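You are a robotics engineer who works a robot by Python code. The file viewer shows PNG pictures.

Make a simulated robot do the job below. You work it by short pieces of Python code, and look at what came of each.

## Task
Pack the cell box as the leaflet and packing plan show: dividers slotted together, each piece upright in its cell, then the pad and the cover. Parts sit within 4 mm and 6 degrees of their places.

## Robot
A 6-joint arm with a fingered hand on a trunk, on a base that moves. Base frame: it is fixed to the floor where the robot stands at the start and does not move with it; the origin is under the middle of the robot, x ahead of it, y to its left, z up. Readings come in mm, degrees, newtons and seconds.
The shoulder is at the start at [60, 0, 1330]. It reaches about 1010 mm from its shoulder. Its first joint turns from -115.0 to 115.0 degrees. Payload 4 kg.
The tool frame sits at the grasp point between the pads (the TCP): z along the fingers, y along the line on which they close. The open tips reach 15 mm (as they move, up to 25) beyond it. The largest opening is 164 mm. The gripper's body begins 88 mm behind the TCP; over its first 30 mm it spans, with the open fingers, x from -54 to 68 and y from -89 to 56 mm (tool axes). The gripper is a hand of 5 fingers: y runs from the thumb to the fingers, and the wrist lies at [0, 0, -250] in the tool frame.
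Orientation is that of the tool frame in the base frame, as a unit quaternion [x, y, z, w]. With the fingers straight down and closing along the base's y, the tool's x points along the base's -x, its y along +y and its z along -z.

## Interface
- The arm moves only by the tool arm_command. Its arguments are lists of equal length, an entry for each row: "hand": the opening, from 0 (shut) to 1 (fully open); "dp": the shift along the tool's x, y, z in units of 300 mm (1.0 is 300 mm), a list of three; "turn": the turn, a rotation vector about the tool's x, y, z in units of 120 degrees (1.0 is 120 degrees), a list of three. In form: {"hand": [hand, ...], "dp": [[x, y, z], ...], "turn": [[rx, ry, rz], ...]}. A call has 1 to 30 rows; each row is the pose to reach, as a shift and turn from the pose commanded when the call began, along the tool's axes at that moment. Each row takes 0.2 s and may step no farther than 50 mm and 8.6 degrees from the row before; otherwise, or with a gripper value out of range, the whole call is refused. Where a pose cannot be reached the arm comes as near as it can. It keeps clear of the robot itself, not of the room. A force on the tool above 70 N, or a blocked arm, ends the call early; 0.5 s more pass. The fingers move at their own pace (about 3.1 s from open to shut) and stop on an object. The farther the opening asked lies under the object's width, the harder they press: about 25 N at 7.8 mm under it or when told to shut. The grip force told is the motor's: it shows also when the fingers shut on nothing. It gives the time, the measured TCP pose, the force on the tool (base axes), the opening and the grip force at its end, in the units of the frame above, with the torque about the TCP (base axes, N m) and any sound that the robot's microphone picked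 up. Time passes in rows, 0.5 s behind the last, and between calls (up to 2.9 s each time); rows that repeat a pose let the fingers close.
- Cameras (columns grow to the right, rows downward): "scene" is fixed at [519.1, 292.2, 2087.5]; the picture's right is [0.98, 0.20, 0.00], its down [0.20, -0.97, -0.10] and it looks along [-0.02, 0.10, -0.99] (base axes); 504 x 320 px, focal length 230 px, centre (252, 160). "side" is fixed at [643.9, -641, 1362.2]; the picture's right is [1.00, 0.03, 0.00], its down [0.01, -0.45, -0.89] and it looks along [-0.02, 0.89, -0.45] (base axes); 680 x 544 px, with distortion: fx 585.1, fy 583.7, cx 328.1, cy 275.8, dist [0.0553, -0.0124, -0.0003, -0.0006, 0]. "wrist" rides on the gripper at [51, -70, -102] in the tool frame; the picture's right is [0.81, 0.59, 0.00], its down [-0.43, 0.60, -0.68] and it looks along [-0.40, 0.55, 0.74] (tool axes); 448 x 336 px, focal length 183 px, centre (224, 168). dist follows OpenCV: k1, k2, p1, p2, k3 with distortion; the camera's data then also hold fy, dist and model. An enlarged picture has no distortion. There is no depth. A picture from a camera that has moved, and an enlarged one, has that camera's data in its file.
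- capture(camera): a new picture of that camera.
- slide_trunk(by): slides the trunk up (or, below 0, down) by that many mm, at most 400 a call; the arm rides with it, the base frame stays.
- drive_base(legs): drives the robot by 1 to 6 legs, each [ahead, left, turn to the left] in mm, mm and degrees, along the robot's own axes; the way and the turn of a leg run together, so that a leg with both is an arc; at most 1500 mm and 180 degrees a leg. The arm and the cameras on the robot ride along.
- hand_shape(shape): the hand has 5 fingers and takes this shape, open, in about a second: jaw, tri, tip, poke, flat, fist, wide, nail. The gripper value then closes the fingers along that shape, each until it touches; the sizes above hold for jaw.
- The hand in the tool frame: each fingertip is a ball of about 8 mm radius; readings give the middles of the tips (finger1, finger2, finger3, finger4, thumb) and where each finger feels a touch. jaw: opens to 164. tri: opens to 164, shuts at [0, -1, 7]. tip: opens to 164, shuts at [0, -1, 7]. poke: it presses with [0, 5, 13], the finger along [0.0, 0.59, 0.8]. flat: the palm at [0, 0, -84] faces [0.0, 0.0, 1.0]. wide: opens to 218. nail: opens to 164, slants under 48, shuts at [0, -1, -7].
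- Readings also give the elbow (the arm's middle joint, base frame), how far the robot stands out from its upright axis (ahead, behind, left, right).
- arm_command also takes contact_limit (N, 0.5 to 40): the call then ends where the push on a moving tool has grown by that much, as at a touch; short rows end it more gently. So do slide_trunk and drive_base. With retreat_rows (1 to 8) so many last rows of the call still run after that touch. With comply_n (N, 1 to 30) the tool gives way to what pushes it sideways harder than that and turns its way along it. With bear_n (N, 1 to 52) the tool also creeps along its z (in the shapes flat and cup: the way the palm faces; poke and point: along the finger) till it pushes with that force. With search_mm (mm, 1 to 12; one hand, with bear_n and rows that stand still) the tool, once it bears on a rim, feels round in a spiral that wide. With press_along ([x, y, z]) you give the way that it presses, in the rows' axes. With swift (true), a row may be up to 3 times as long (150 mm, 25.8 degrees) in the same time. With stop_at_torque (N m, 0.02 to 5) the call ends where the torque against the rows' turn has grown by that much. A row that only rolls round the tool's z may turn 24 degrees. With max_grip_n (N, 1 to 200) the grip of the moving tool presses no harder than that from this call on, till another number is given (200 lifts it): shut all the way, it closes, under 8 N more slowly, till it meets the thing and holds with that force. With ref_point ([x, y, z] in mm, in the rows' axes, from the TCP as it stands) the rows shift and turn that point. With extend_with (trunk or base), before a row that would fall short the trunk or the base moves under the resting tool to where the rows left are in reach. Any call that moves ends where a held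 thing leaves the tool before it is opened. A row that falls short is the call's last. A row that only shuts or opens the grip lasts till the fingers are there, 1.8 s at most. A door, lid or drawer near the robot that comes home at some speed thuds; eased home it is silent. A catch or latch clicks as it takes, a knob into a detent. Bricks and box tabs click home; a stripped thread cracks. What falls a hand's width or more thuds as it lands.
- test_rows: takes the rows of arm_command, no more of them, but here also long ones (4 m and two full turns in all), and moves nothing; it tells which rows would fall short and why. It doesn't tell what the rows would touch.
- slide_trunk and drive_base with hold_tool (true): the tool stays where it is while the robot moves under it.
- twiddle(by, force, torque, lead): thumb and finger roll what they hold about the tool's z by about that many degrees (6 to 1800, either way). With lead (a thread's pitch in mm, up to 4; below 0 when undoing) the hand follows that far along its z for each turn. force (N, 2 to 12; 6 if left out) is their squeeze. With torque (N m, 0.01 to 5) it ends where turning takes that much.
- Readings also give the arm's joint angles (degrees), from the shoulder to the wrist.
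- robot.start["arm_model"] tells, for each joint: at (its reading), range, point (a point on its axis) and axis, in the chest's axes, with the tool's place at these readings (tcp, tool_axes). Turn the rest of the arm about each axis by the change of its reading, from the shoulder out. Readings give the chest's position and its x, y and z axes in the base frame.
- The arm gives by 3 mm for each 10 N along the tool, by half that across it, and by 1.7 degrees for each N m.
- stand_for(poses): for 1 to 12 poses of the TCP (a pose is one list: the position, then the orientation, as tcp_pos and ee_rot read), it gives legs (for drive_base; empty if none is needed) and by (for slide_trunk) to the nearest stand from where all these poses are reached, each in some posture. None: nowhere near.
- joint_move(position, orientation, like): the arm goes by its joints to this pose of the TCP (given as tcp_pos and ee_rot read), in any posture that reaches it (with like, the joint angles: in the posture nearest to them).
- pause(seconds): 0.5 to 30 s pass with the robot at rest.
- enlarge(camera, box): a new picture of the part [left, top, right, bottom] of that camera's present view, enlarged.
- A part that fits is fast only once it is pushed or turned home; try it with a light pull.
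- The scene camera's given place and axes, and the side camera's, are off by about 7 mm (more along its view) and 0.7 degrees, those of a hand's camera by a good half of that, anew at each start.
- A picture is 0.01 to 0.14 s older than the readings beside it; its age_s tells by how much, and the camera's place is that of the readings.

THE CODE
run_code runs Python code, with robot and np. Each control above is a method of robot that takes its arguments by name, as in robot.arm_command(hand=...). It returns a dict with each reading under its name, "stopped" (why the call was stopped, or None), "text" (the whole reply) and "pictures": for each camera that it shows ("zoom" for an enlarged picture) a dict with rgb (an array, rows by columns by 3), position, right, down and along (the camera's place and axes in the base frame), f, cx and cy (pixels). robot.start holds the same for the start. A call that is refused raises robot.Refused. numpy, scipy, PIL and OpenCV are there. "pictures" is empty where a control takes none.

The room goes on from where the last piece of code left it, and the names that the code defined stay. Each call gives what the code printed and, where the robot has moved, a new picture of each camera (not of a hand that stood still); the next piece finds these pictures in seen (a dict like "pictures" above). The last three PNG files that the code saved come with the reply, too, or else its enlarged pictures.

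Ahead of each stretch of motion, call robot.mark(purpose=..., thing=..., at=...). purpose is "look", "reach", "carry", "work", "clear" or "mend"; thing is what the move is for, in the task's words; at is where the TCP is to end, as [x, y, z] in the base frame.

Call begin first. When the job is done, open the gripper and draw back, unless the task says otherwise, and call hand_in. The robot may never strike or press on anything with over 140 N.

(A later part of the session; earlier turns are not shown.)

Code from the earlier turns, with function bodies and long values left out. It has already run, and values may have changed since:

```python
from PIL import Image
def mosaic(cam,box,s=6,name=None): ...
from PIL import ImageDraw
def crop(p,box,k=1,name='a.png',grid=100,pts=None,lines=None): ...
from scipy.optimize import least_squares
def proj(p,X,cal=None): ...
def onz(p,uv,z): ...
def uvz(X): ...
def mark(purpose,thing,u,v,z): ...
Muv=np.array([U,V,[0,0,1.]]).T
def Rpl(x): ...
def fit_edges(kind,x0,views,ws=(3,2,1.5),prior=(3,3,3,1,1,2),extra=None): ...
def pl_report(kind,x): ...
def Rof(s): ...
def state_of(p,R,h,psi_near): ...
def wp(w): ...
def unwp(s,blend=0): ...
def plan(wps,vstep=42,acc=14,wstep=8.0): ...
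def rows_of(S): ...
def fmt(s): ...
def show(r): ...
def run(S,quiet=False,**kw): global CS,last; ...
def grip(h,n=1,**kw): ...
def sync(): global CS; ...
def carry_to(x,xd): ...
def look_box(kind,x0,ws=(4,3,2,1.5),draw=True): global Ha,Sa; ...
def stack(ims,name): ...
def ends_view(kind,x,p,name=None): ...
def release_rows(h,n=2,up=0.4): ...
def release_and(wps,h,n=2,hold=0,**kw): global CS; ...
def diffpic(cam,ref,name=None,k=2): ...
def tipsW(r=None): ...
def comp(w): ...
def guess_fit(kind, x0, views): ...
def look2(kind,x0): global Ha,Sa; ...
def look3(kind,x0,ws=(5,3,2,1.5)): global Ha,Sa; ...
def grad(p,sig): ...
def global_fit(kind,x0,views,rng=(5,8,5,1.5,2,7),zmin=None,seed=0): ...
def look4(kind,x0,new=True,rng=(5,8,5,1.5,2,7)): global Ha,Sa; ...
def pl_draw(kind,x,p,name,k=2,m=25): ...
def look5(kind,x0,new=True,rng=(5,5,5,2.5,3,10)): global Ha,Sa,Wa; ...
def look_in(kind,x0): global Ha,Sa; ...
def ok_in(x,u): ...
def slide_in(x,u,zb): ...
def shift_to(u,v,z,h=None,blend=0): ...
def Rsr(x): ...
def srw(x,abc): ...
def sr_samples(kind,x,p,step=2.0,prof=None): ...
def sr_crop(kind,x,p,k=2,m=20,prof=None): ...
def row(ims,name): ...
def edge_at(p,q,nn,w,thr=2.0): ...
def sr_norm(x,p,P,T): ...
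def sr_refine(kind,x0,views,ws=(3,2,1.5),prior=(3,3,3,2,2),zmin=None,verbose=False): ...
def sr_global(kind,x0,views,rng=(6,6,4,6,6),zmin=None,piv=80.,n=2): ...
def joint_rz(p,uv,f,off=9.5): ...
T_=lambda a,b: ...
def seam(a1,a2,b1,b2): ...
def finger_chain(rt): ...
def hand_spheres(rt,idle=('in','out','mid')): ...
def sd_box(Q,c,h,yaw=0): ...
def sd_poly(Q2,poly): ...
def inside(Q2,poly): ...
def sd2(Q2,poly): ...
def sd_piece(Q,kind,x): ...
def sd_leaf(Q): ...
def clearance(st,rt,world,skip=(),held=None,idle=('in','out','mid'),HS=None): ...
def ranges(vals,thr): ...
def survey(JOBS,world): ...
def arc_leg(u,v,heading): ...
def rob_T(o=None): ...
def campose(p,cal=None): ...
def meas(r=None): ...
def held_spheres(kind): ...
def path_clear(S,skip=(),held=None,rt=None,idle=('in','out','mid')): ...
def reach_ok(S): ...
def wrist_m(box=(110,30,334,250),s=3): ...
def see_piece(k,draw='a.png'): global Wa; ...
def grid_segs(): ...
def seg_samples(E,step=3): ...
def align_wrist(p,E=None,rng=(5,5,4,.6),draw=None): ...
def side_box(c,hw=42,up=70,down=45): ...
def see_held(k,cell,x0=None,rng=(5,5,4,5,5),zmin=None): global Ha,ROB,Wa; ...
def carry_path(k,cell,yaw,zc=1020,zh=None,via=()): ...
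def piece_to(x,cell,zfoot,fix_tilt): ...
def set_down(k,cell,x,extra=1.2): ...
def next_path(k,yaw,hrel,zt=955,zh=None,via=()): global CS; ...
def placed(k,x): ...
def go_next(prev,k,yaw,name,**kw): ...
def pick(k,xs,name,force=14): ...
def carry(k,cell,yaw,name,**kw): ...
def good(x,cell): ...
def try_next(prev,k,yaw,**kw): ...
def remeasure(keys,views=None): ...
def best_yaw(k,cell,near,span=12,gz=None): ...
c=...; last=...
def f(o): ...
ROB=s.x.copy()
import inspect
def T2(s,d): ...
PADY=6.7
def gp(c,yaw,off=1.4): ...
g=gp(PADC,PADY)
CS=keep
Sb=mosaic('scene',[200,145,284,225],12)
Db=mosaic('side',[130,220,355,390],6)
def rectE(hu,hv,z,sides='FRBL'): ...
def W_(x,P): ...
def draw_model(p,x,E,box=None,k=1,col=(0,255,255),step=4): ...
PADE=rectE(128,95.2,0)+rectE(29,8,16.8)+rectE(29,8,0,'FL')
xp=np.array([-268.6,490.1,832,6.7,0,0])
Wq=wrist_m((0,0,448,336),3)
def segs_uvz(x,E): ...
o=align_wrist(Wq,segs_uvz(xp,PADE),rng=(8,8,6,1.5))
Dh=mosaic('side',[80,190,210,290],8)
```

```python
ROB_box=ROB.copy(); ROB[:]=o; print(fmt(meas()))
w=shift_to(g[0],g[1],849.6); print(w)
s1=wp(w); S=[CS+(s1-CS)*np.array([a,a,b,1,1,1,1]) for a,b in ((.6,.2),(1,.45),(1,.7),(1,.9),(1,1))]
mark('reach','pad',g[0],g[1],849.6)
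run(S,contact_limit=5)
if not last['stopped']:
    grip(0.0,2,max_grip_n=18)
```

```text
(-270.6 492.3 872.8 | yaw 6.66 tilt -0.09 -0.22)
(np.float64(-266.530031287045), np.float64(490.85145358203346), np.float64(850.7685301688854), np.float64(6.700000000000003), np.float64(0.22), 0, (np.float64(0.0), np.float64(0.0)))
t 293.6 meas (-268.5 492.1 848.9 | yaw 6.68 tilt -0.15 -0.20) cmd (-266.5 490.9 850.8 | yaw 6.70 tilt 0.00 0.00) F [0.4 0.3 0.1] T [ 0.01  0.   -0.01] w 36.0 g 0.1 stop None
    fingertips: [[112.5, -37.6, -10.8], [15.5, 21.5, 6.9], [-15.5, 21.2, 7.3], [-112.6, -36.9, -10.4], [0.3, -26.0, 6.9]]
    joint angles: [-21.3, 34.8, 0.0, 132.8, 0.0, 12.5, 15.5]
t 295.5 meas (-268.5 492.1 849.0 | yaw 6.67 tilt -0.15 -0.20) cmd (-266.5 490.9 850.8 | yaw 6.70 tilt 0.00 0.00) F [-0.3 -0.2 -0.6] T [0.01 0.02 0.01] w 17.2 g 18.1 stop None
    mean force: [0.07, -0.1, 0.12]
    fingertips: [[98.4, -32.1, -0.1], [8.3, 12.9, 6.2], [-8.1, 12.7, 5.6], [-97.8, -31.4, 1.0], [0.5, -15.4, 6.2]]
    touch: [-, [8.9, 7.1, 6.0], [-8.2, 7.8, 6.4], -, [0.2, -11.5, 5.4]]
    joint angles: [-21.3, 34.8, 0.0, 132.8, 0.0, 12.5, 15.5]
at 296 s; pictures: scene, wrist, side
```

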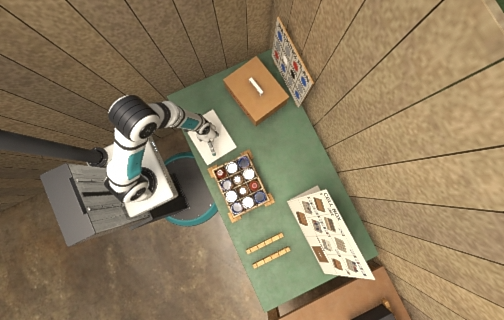

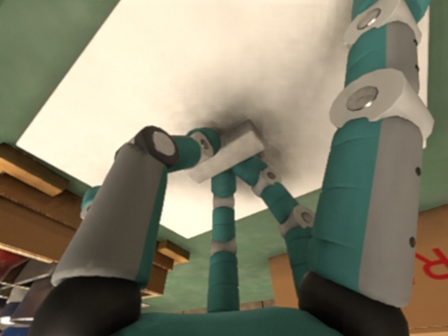

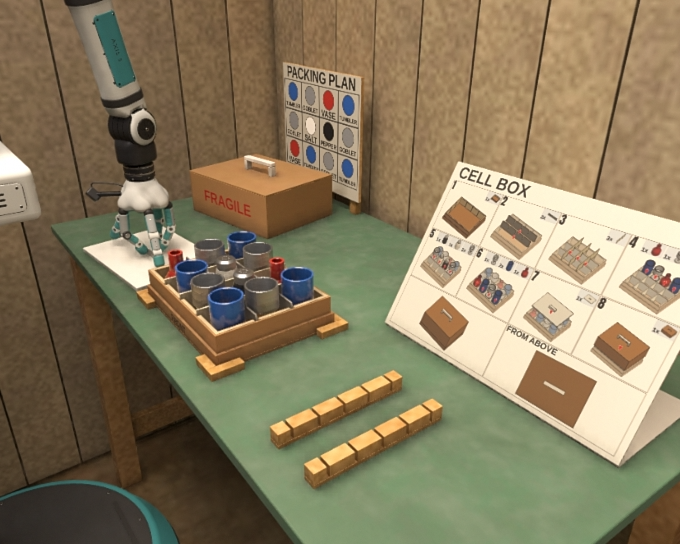

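```python
def fit_par(views,Efun,p0,sig,ws=(5,3,2),step=3,fs=0.7,thr=3,verbose=True):
    """views: list of (picture, key); Efun(p,key)-> world segments"""
    p=np.array(p0,float); sig=np.array(sig,float)
    for w_ in ws:
        data=[]
        for pic,key in views:
            E=np.array(Efun(p,key)); L=np.linalg.norm(E[:,1]-E[:,0],axis=1); idx=[];ts=[]
            for i,l in enumerate(L):
                n=max(1,int(l/step)); idx+=[i]*n; ts+=list((np.arange(n)+.5)/n)
            idx=np.array(idx); ts=np.array(ts)[:,None]
            X=E[idx,0]*(1-ts)+E[idx,1]*ts; oc,Rc=campose(pic); q=proj(pic,X); t=proj(pic,X+.001*(E[idx,1]-E[idx,0]))-q; t/=np.linalg.norm(t,axis=1)[:,None]; N=np.stack([-t[:,1],t[:,0]],1)
            off,ok=edge_at(pic,q,N,w_,thr); ok&=((X-oc)@Rc[:,2]>20)
            if 'mask' in pic:
                qi=np.clip(q.astype(int),0,[pic['mask'].shape[1]-1,pic['mask'].shape[0]-1]); ok&=~pic['mask'][qi[:,1],qi[:,0]]
            data.append((pic,key,idx[ok],ts[ok],(q+N*off[:,None])[ok],N[ok]))
        def res(p,split=False):
            out=[]
            for pic,key,idx,ts,Q,N in data:
                E=np.array(Efun(p,key)); out.append(((proj(pic,E[idx,0]*(1-ts)+E[idx,1]*ts)-Q)*N).sum(1))
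            return out if split else np.concatenate(out+[(p-p0)/sig])
        p=least_squares(res,p,loss='cauchy',f_scale=fs,x_scale=np.minimum(sig,1)).x
    if verbose: print('n',[len(r) for r in res(p,True)],'med',[np.median(np.abs(r)).round(2) for r in res(p,True)])
    return p
def vert(u,v,z0,z1): return [((u,v,z0),(u,v,z1))]
def boxE(p,key):
    cu_,cv_,yaw,hu,hv,zt,hu2,hv2,zl=p; x_=[cu_,cv_,0,yaw,0,0]
    if key=='scene': E=rectE(hu,hv,zt)+rectE(hu2,hv2,zl,'RB')
    else: E=rectE(hu,hv,zt,'FR')+[((-hu,-hv,zt),(-hu,-hv+45,zt)),((hu,hv,zt),(hu-45,hv,zt))]+rectE(hu2,hv2,zl,'FR')+rectE(hu,hv,zl,'FR')+vert(-hu,-hv,zl,zt)+vert(hu,hv,zl,zt)+vert(hu,-hv,zl,zt)+vert(-hu2,-hv2,840,zl)+vert(hu2,hv2,840,zl)+vert(hu2,-hv2,828,zl)
    return W_(x_,np.array(E))
for n,q_ in dict(ledgeFR=(530,811),ledgeFL=(109,389),ledgeBR=(1226,560)).items(): print(n,[uvz(onz(Db,q_,z)).round(1) for z in (846,850)])
pb=fit_par([(Sb,'scene'),(Db,'side')],boxE,[50,530.3,0,140.2,106.9,885,145.5,112,846.5],[3,3,1,3,3,3,3,3,5],ws=(7,4,2.5))
print(pb.round(2))
def drawE(p,E,box=None,k=1,step=4,col=(0,255,255)):
    E=np.array(E); return draw_model(p,[0,0,0,0,0,0],E@Muv,box,k,col,step)
drawE(Db,boxE(pb,'side')).save('a.png'); drawE(Sb,boxE(pb,'scene')).save('b.png')
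```

```text
ledgeFR [array([185.2, 427.4, 846. ]), array([190.7, 425.1, 850. ])]
ledgeFL [array([-106.9,  422.8,  846. ]), array([-99.1, 420.5, 850. ])]
ledgeBR [array([186.4, 647.8, 846. ]), array([191.9, 643.8, 850. ])]
n [437, 339] med [np.float64(0.13), np.float64(0.15)]
[ 50.39 530.23   0.06 140.03 106.92 884.4  143.43 111.82 844.71]
at 296 s; pictures: a.png, b.png
```

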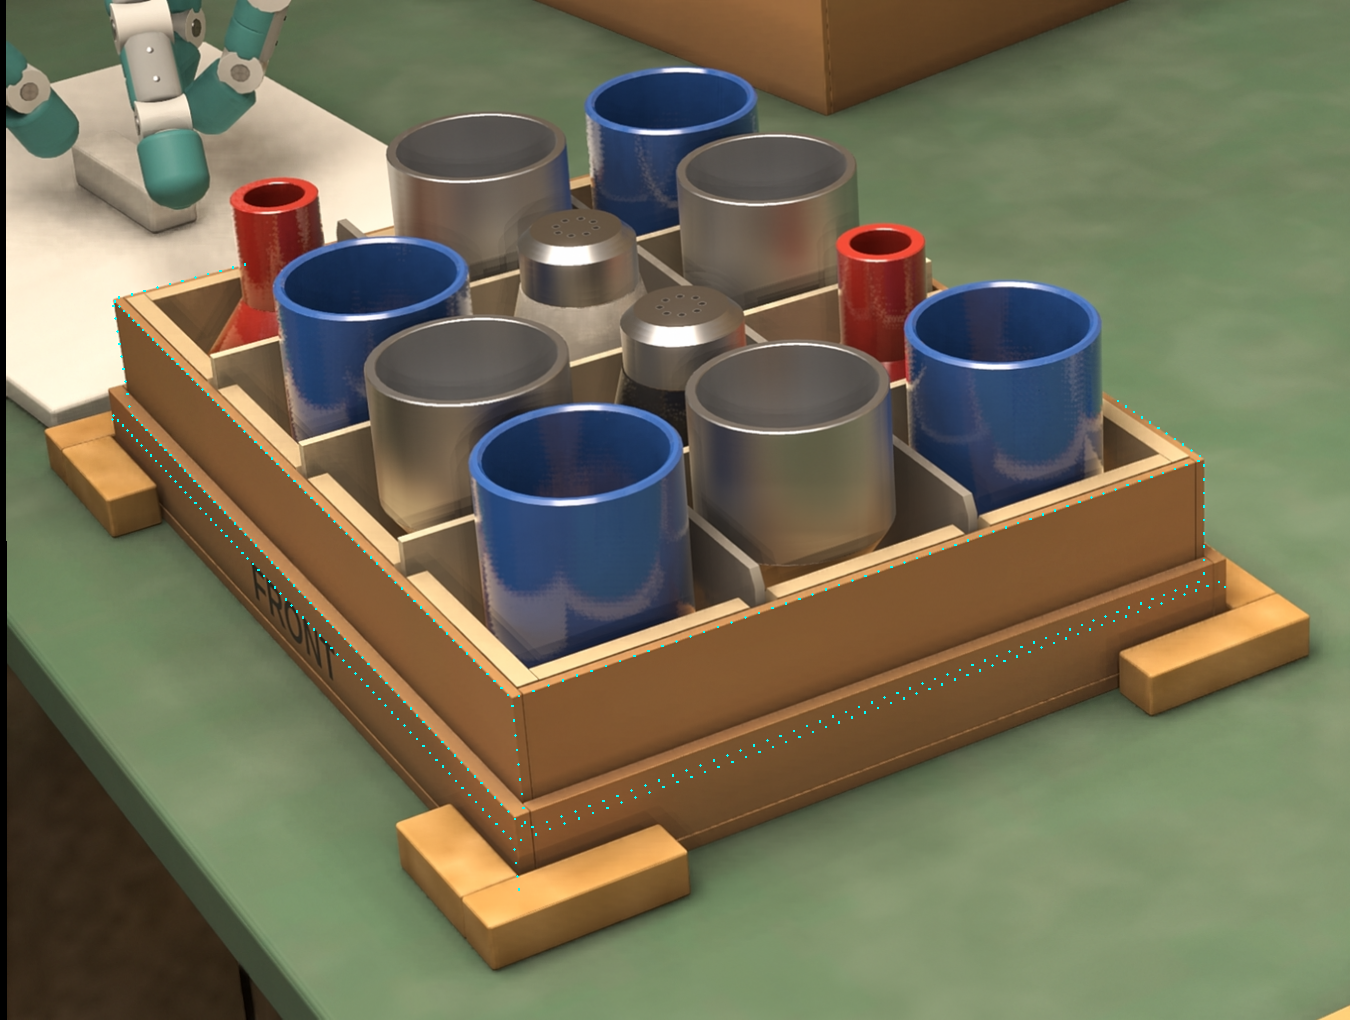

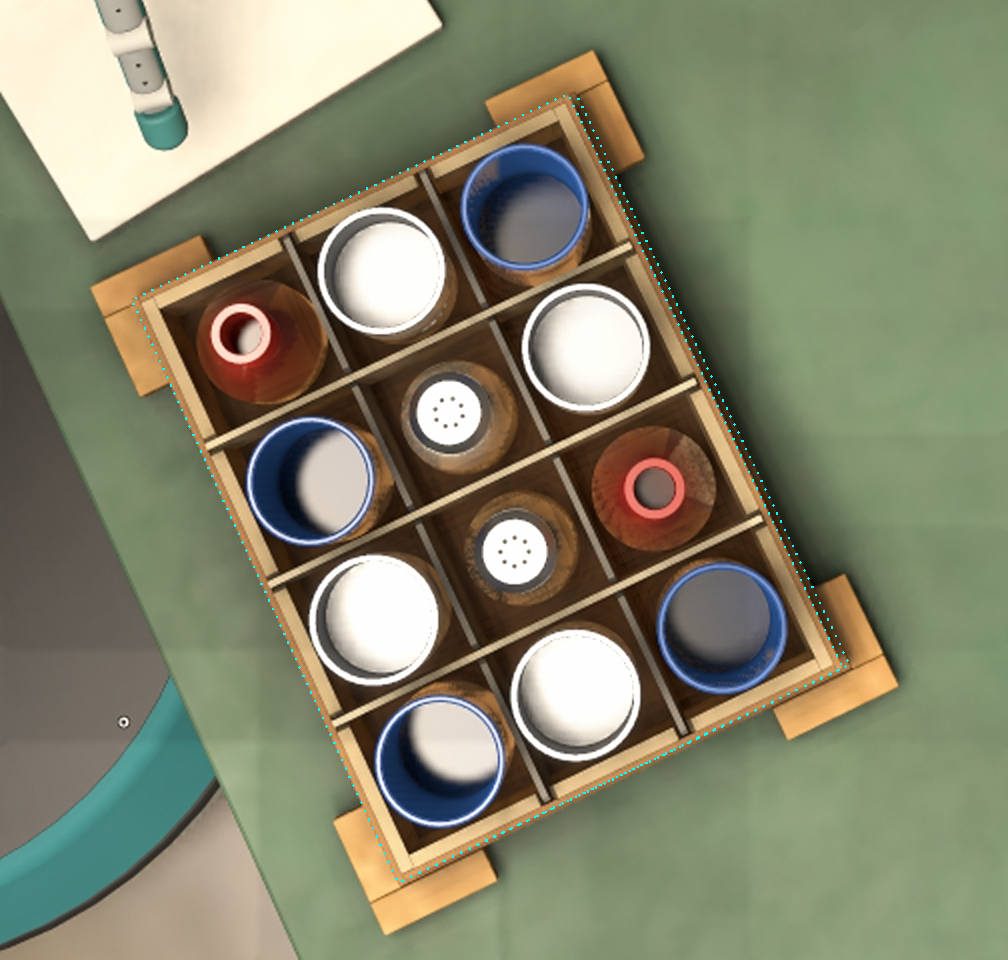

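```python
pb=fit_par([(Sb,'scene'),(Db,'side')],boxE,[50.3,530.3,0,140.2,106.9,885,145.3,112,852.5],[3,3,1,3,3,3,3,3,5],ws=(4,3,2))
print(pb.round(2)); drawE(Db,boxE(pb,'side')).save('a.png')
Sc=mosaic('scene',[218,50,296,132],10); Dc=mosaic('side',[185,148,340,240],7)
def covE(p,key):
    x_=p[:6]; hu,hv,H=p[6:9]; hl,hw,hh=p[9:12]
    if key=='scene': E=rectE(hu,hv,0)+rectE(hl,hw,hh)+rectE(hu,hv,-H,'FR')
    else: E=rectE(hu,hv,0,'FR')+[((-hu,-hv,0),(-hu,hv*0.9,0)),((hu,hv,0),(-hu*.2,hv,0))]+rectE(hu,hv,-H,'FR')+vert(-hu,-hv,-H,0)+vert(hu,-hv,-H,0)+vert(hu,hv,-H,0)+rectE(hl,hw,hh,'BL')
    return W_(x_,np.array(E))
pc=fit_par([(Sc,'scene'),(Dc,'side')],covE,[-378,825.6,928.7,11.7,0,0,145,111.3,105.5,50,7,34.6],[3,3,3,2,.01,.01,3,3,3,2,2,3],ws=(6,4,2.5))
print(pc.round(2)); drawE(Dc,covE(pc,'side')).save('b.png'); drawE(Sc,covE(pc,'scene')).save('c.png')
```

```text
n [444, 567] med [np.float64(0.14), np.float64(0.18)]
[ 50.36 530.24   0.05 140.   106.94 884.39 144.53 111.44 852.59]
n [586, 582] med [np.float64(0.16), np.float64(0.16)]
[-377.91  825.68  929.21   11.74   -0.     -0.05  144.65  111.45  107.22   50.22    7.84   33.71]
at 296 s; pictures: a.png, b.png, c.png
```

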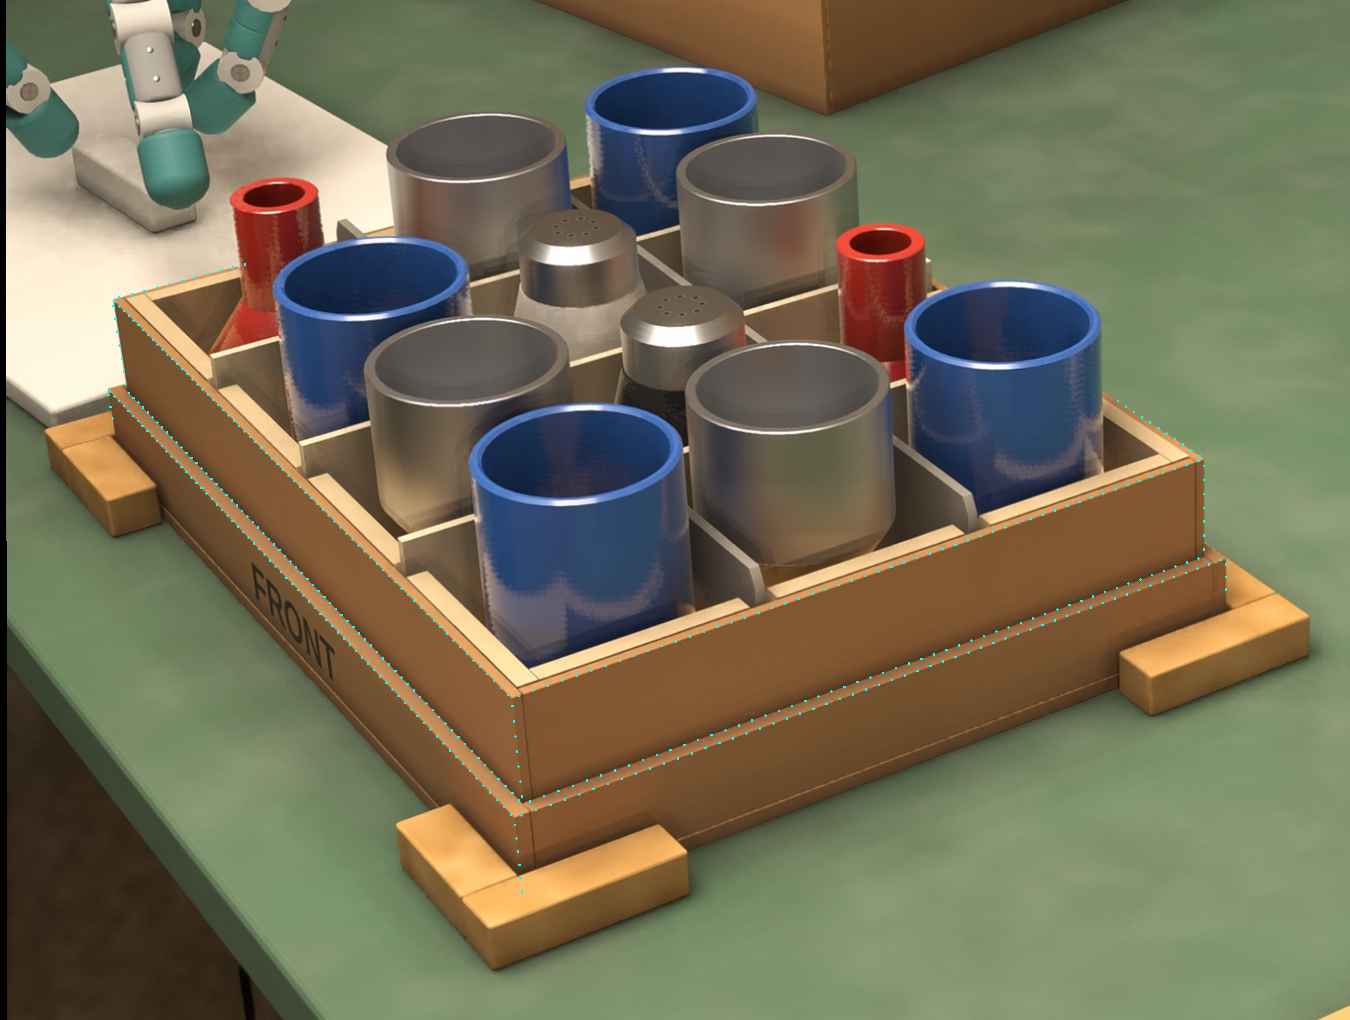

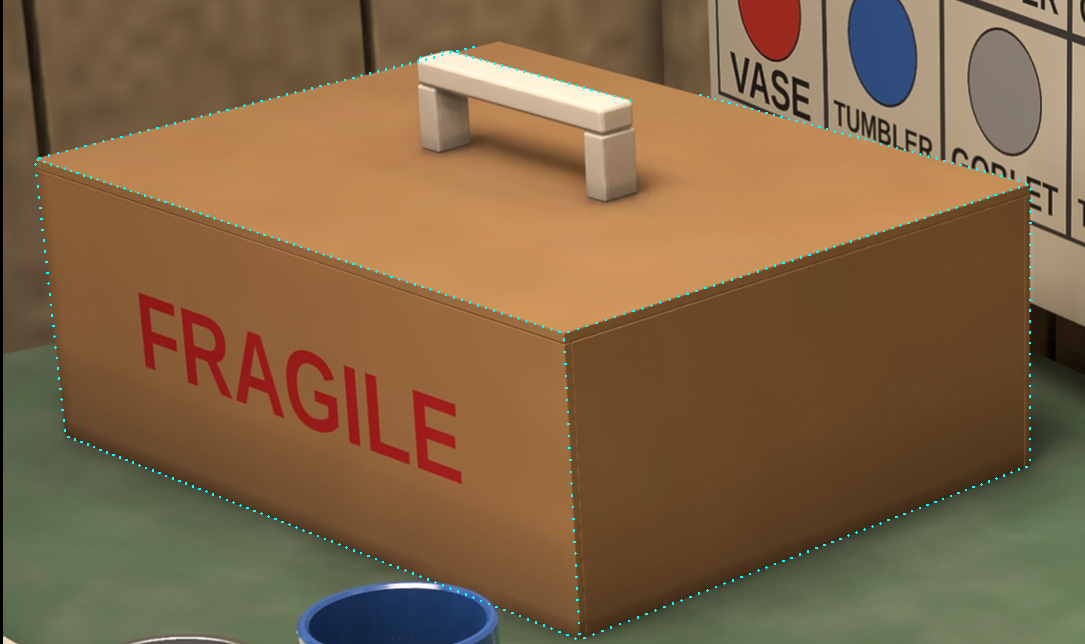

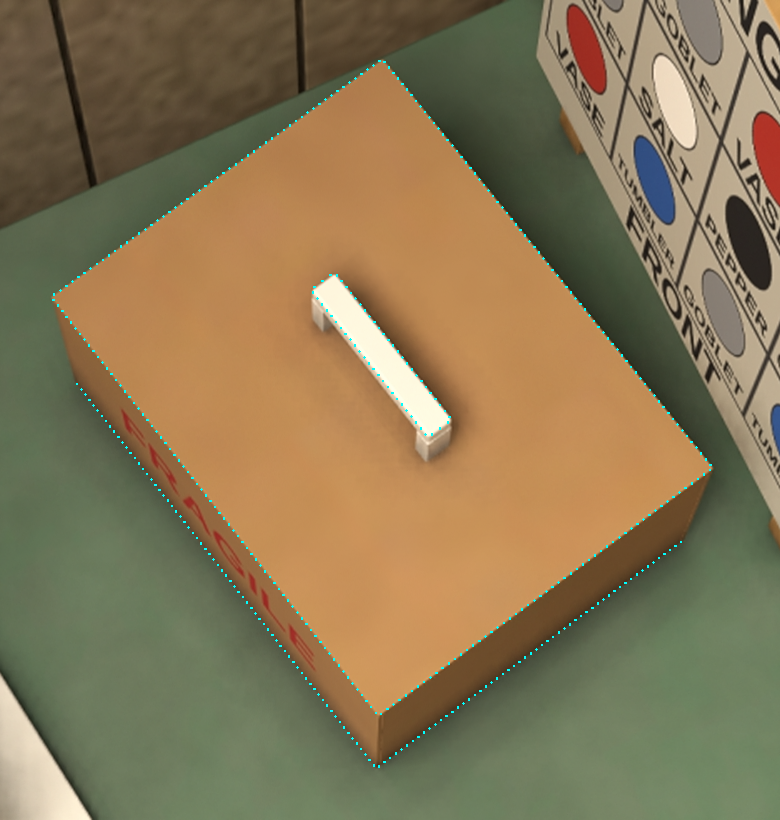

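```python
BC=pb[:3].copy()
sd=carry_to(xp,[BC[0],BC[1],950,BC[2],0,0]); d_=unwp(sd); cu=uvz(CS[:3]); print(fmt(sd))
wps=[(cu[0],cu[1],988,PADY,0,(32,70)),(d_[0],d_[1],990,d_[3],0,(90,20)),d_]
S=plan(wps,vstep=38,acc=11)
for s in S: print(fmt(s))
print(reach_ok(S))
m0=meas()
mark('carry','pad',BC[0],BC[1]+1.5,947)
run(S)
```

```text
(52.7 531.0 968.8 | yaw 0.05 tilt 0.00 0.00)
(-266.5 490.9 856.9 | yaw 6.70 tilt 0.00 0.00)
(-266.5 490.9 873.9 | yaw 6.70 tilt 0.00 0.00)
(-266.5 490.9 901.7 | yaw 6.70 tilt 0.00 0.00)
(-266.5 490.9 938.5 | yaw 6.70 tilt 0.00 0.00)
(-258.6 491.8 974.0 | yaw 6.54 tilt 0.00 0.00)
(-223.9 496.2 986.8 | yaw 5.81 tilt 0.00 0.00)
(-186.5 500.9 988.5 | yaw 5.03 tilt 0.00 0.00)
(-149.0 505.6 988.7 | yaw 4.25 tilt 0.00 0.00)
(-111.6 510.3 989.0 | yaw 3.47 tilt 0.00 0.00)
(-74.1 515.0 989.2 | yaw 2.69 tilt 0.00 0.00)
(-36.6 519.7 989.4 | yaw 1.91 tilt 0.00 0.00)
(-2.1 524.1 988.7 | yaw 1.20 tilt 0.00 0.00)
(24.7 527.4 985.9 | yaw 0.64 tilt 0.00 0.00)
(43.3 529.8 980.8 | yaw 0.25 tilt 0.00 0.00)
(52.1 530.9 973.1 | yaw 0.07 tilt 0.00 0.00)
(52.7 531.0 968.8 | yaw 0.05 tilt 0.00 0.00)
every row is in reach
t 299.8 meas (51.7 530.8 965.3 | yaw 0.27 tilt 0.01 -0.18) cmd (52.7 531.0 968.8 | yaw 0.05 tilt 0.00 0.00) F [-0.2  0.2 -0.2] T [ 0.   -0.03 -0.03] w 17.2 g 17.6 stop None
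    fingertips: [[96.4, -31.0, 2.3], [9.6, 11.4, 5.9], [-9.7, 11.6, 5.9], [-87.5, -29.3, 5.3], [0.3, -15.7, 5.8]]
    touch: [-, [8.4, 7.1, 5.9], [-8.6, 6.3, 5.3], -, [0.8, -10.5, 6.2]]
    joint angles: [27.2, 20.7, 0.0, 126.4, 0.0, 32.8, -26.7]
at 300 s; pictures: scene, wrist, side
```

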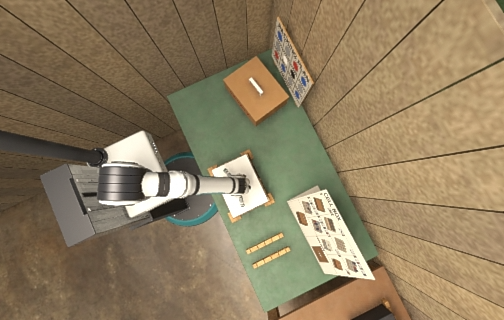

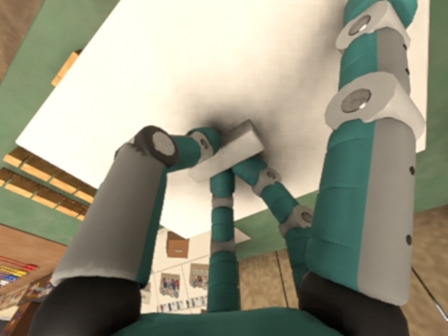

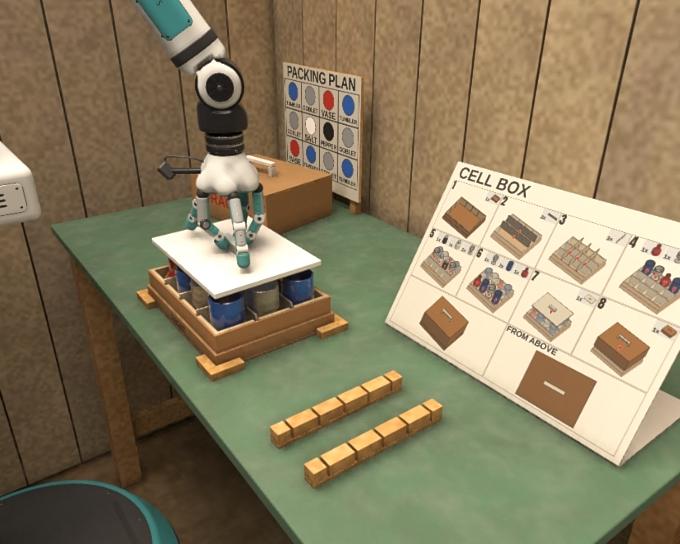

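```python
def padE(p,key):
    x_=p[:6]; hu,hv,t=p[6:9]
    if key=='scene': E=rectE(hu,hv,0)
    else: E=rectE(hu,hv,0,'BL')+rectE(hu,hv,0,'FR')+rectE(hu,hv,-t,'FR')
    return W_(x_,np.array(E))
def see_pad(x0,ws=(14,8,4,2.5)):
    S_=mosaic('scene',[200,142,284,225],8); D_=mosaic('side',[135,205,345,330],5)
    def E1(p,key):
        if key=='scene': return padE(p,key)
        return W_(p[:6],np.array(rectE(p[6],p[7],0,'BL')))
    p=fit_par([(S_,'scene'),(D_,'side')],E1,np.r_[x0,128,95,8],[5,5,5,2,1,1,.3,.3,.1],ws=ws[:2],thr=6)
    p=fit_par([(S_,'scene'),(D_,'side')],padE,p,[5,5,5,2,3,3,1,1,1],ws=ws[2:])
    row([drawE(S_,padE(p,'scene')),drawE(D_,padE(p,'side'))],'a.png'); print(p.round(2),'off',(p[:2]-BC[:2]).round(1)); return p
pp=see_pad([51,531,950,0.2,0,0])
```

```text
n [271, 127] med [np.float64(0.08), np.float64(0.08)]
n [267, 409] med [np.float64(0.14), np.float64(0.36)]
[ 52.47 529.45 950.35  -0.13   0.2    0.96 128.91  95.85   7.25] off [ 2.1 -0.8]
at 300 s; pictures: a.png
```

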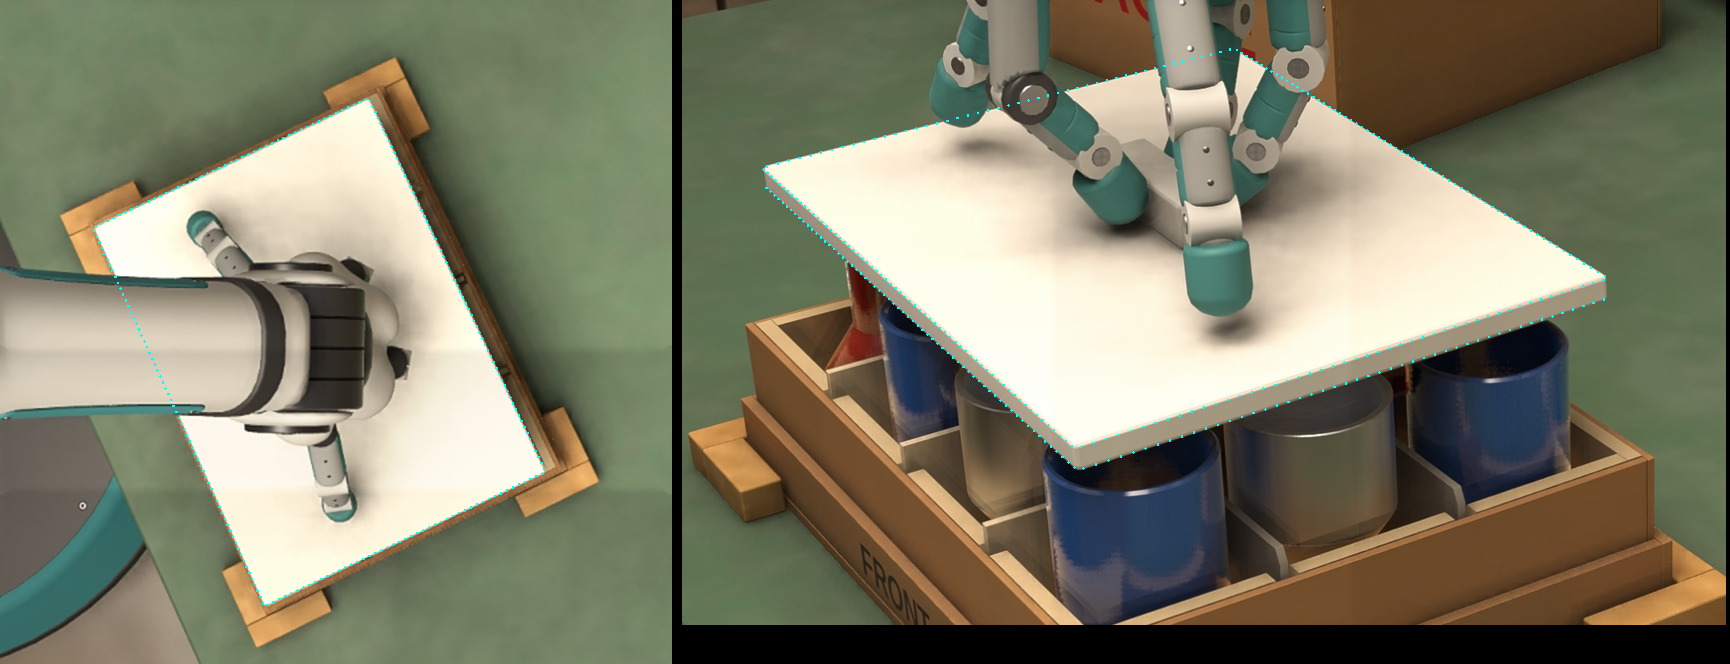

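```python
s1=carry_to(pp[:6],[BC[0],BC[1],938,BC[2],0,0]); s2=carry_to(pp[:6],[BC[0],BC[1],928.3,BC[2],0,0])
S=[CS+(s1-CS)*t for t in (.3,.7,1)]+[s1+(s2-s1)*t for t in (.3,.55,.75,.9,1)]
mark('carry','pad',BC[0],BC[1]+1.5,947)
run(S,contact_limit=3)
pp=see_pad([BC[0],BC[1],929.5,0,0,0],ws=(8,5,3,2.5))
```

```text
t 302.0 meas (49.2 532.0 948.0 | yaw 0.32 tilt -0.57 -0.36) cmd (49.2 532.0 948.0 | yaw 0.32 tilt -0.57 -0.36) F [0.4 0.2 0.2] T [0.04 0.02 0.01] w 16.2 g 17.6 stop stopped in row 8: the force on the tool changed by as much as was asked; the commanded pose now lies on the row's line, as far along as the tool got
    fingertips: [[96.4, -31.0, 2.3], [9.1, 11.1, 5.0], [-9.4, 10.1, 6.2], [-87.5, -29.3, 5.3], [0.7, -14.2, 6.9]]
    touch: [-, [8.8, 6.8, 9.1], [-10.2, 5.7, 9.7], -, [-0.9, -11.3, 6.1]]
    joint angles: [26.6, 23.6, 0.0, 125.8, -1.0, 31.0, -25.1]
    stopped in row 8: the force on the tool changed by as much as was asked; the commanded pose now lies on the row's line, as far along as the tool got
n [268, 99] med [np.float64(0.08), np.float64(0.06)]
n [267, 411] med [np.float64(0.13), np.float64(0.32)]
[ 50.22 530.07 932.35  -0.43   0.19  -0.18 128.83  95.88   7.19] off [-0.1 -0.2]
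at 302 s; pictures: scene, wrist, side, a.png
```

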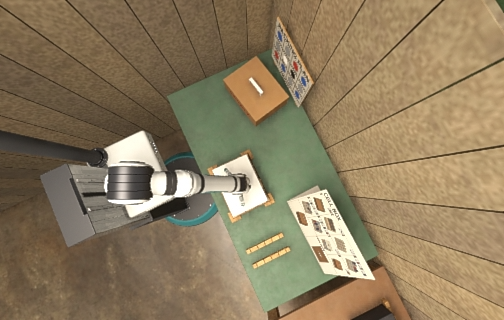

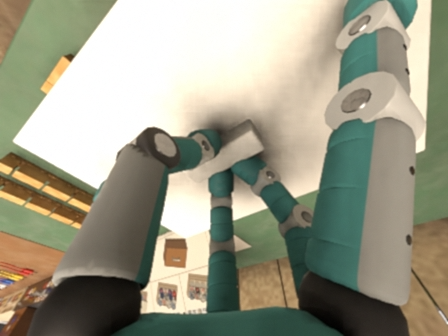

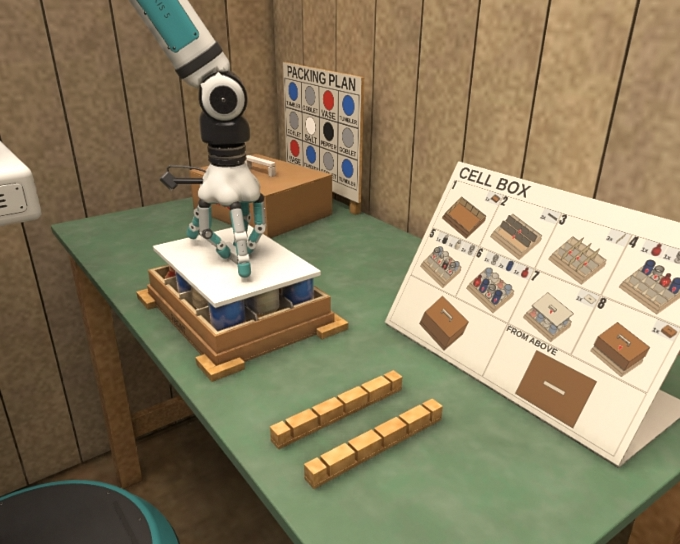

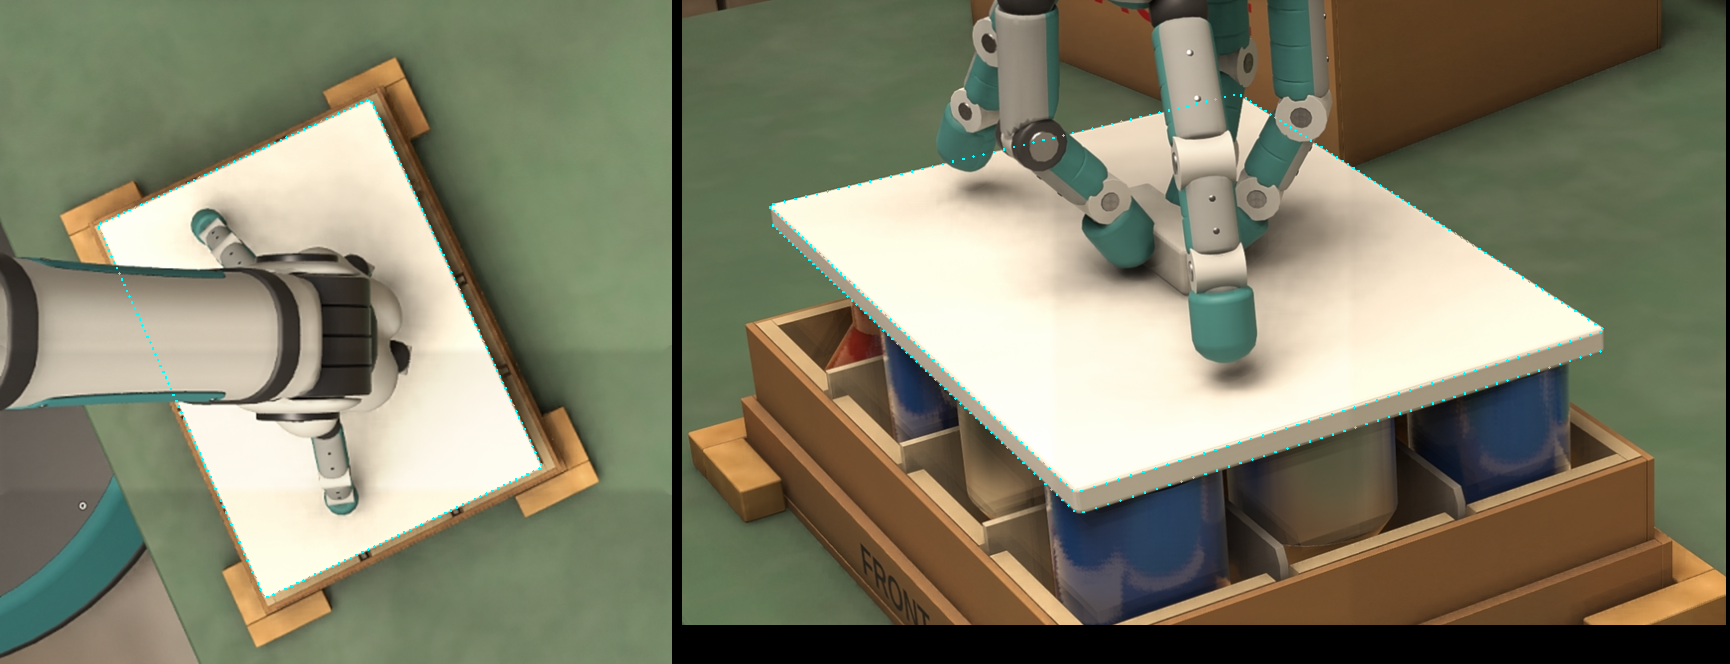

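```python
cu=uvz(CS[:3]); u0=unwp(CS); gc=gp(pc[:2],pc[3]); print(gc, fmt(CS))
mark('clear','pad',cu[0],cu[1],982)
release_and([(cu[0],cu[1],982,u0[3],0.22)],0.22)
assert not last['stopped']
wps=[(-60,606,1022,3,0.22,90),(gc[0],gc[1],1022,pc[3],0.22,(80,30)),(gc[0],gc[1],990,pc[3],0.22)]
S=plan(wps); rk=reach_ok(S); print(rk); assert rk.startswith('every')
mark('reach','cover',gc[0],gc[1],964)
run(S)
```

```text
[-378.19408515  827.05390997] (49.2 532.0 948.0 | yaw 0.32 tilt -0.57 -0.36)
t 304.7 meas (49.0 532.1 981.8 | yaw 0.32 tilt -0.55 0.06) cmd (49.2 532.0 982.0 | yaw 0.32 tilt 0.00 0.00) F [-0.3 -0.9 -0.3] T [ 0.01 -0.03  0.04] w 36.9 g 0.1 stop None
    fingertips: [[104.7, -34.2, -3.3], [15.1, 20.9, 6.7], [-16.1, 21.0, 6.6], [-111.2, -36.4, -9.0], [0.1, -25.6, 6.1]]
    joint angles: [26.8, 19.1, 0.0, 125.8, -0.2, 35.6, -26.1]
every row is in reach
t 309.1 meas (-380.1 829.3 988.6 | yaw 11.87 tilt -0.40 0.15) cmd (-378.2 827.1 990.0 | yaw 11.74 tilt 0.00 0.00) F [ 0.2 -0.4  0. ] T [-0.02 -0.01 -0.01] w 36.9 g 0.0 stop None
    fingertips: [[104.7, -34.2, -3.3], [15.1, 20.9, 6.7], [-16.1, 21.0, 6.6], [-111.2, -36.4, -9.0], [0.1, -25.6, 6.1]]
    joint angles: [-19.1, 60.0, 0.0, 52.8, 0.3, 67.5, 8.1]
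at 309 s; pictures: scene, wrist, side
```

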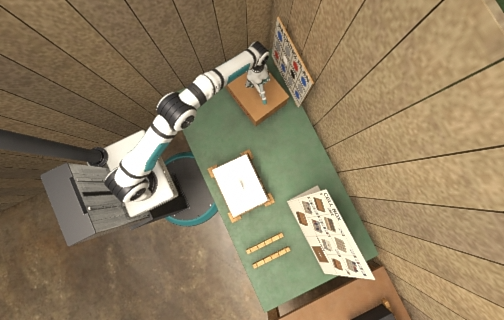

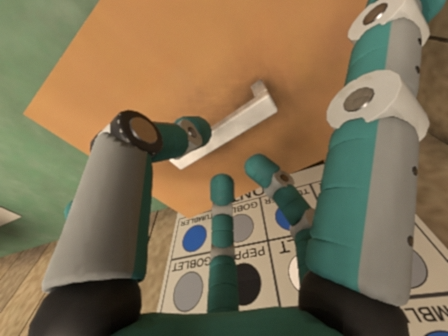

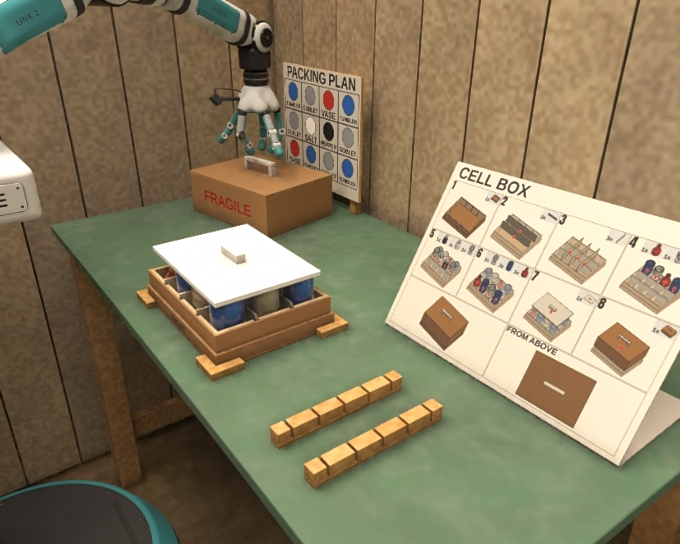

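```python
pp=see_pad([BC[0],BC[1],932,-0.4,0,0],ws=(8,5,3,2.5))
COVW=rectE(pc[6],pc[7],0)+rectE(pc[9],pc[10],pc[11])
Wc=wrist_m((0,0,448,336),3)
o=align_wrist(Wc,segs_uvz(pc[:6],COVW),rng=(7,7,6,1.5)); print(ROB.round(2),o.round(2))
draw_model(Wc,pc[:6],COVW+rectE(pc[9],pc[10],pc[11]-10,'FL')).save('b.png')
Dh=mosaic('side',[210,100,310,190],9)
crop(Dh,(0,0,Dh['rgb'].shape[1],Dh['rgb'].shape[0]),1,'c.png',pts=proj(Dh,tipsW()))
```

```text
n [296, 148] med [np.float64(0.11), np.float64(0.14)]
n [296, 444] med [np.float64(0.12), np.float64(0.3)]
[ 50.13 529.93 932.13  -0.31   0.18  -0.02 128.8   95.8    7.25] off [-0.2 -0.3]
[-3.13 -2.58 -2.92  0.02] [-3.97 -2.01 -0.22  0.03]
at 309 s; pictures: a.png, b.png, c.png
```

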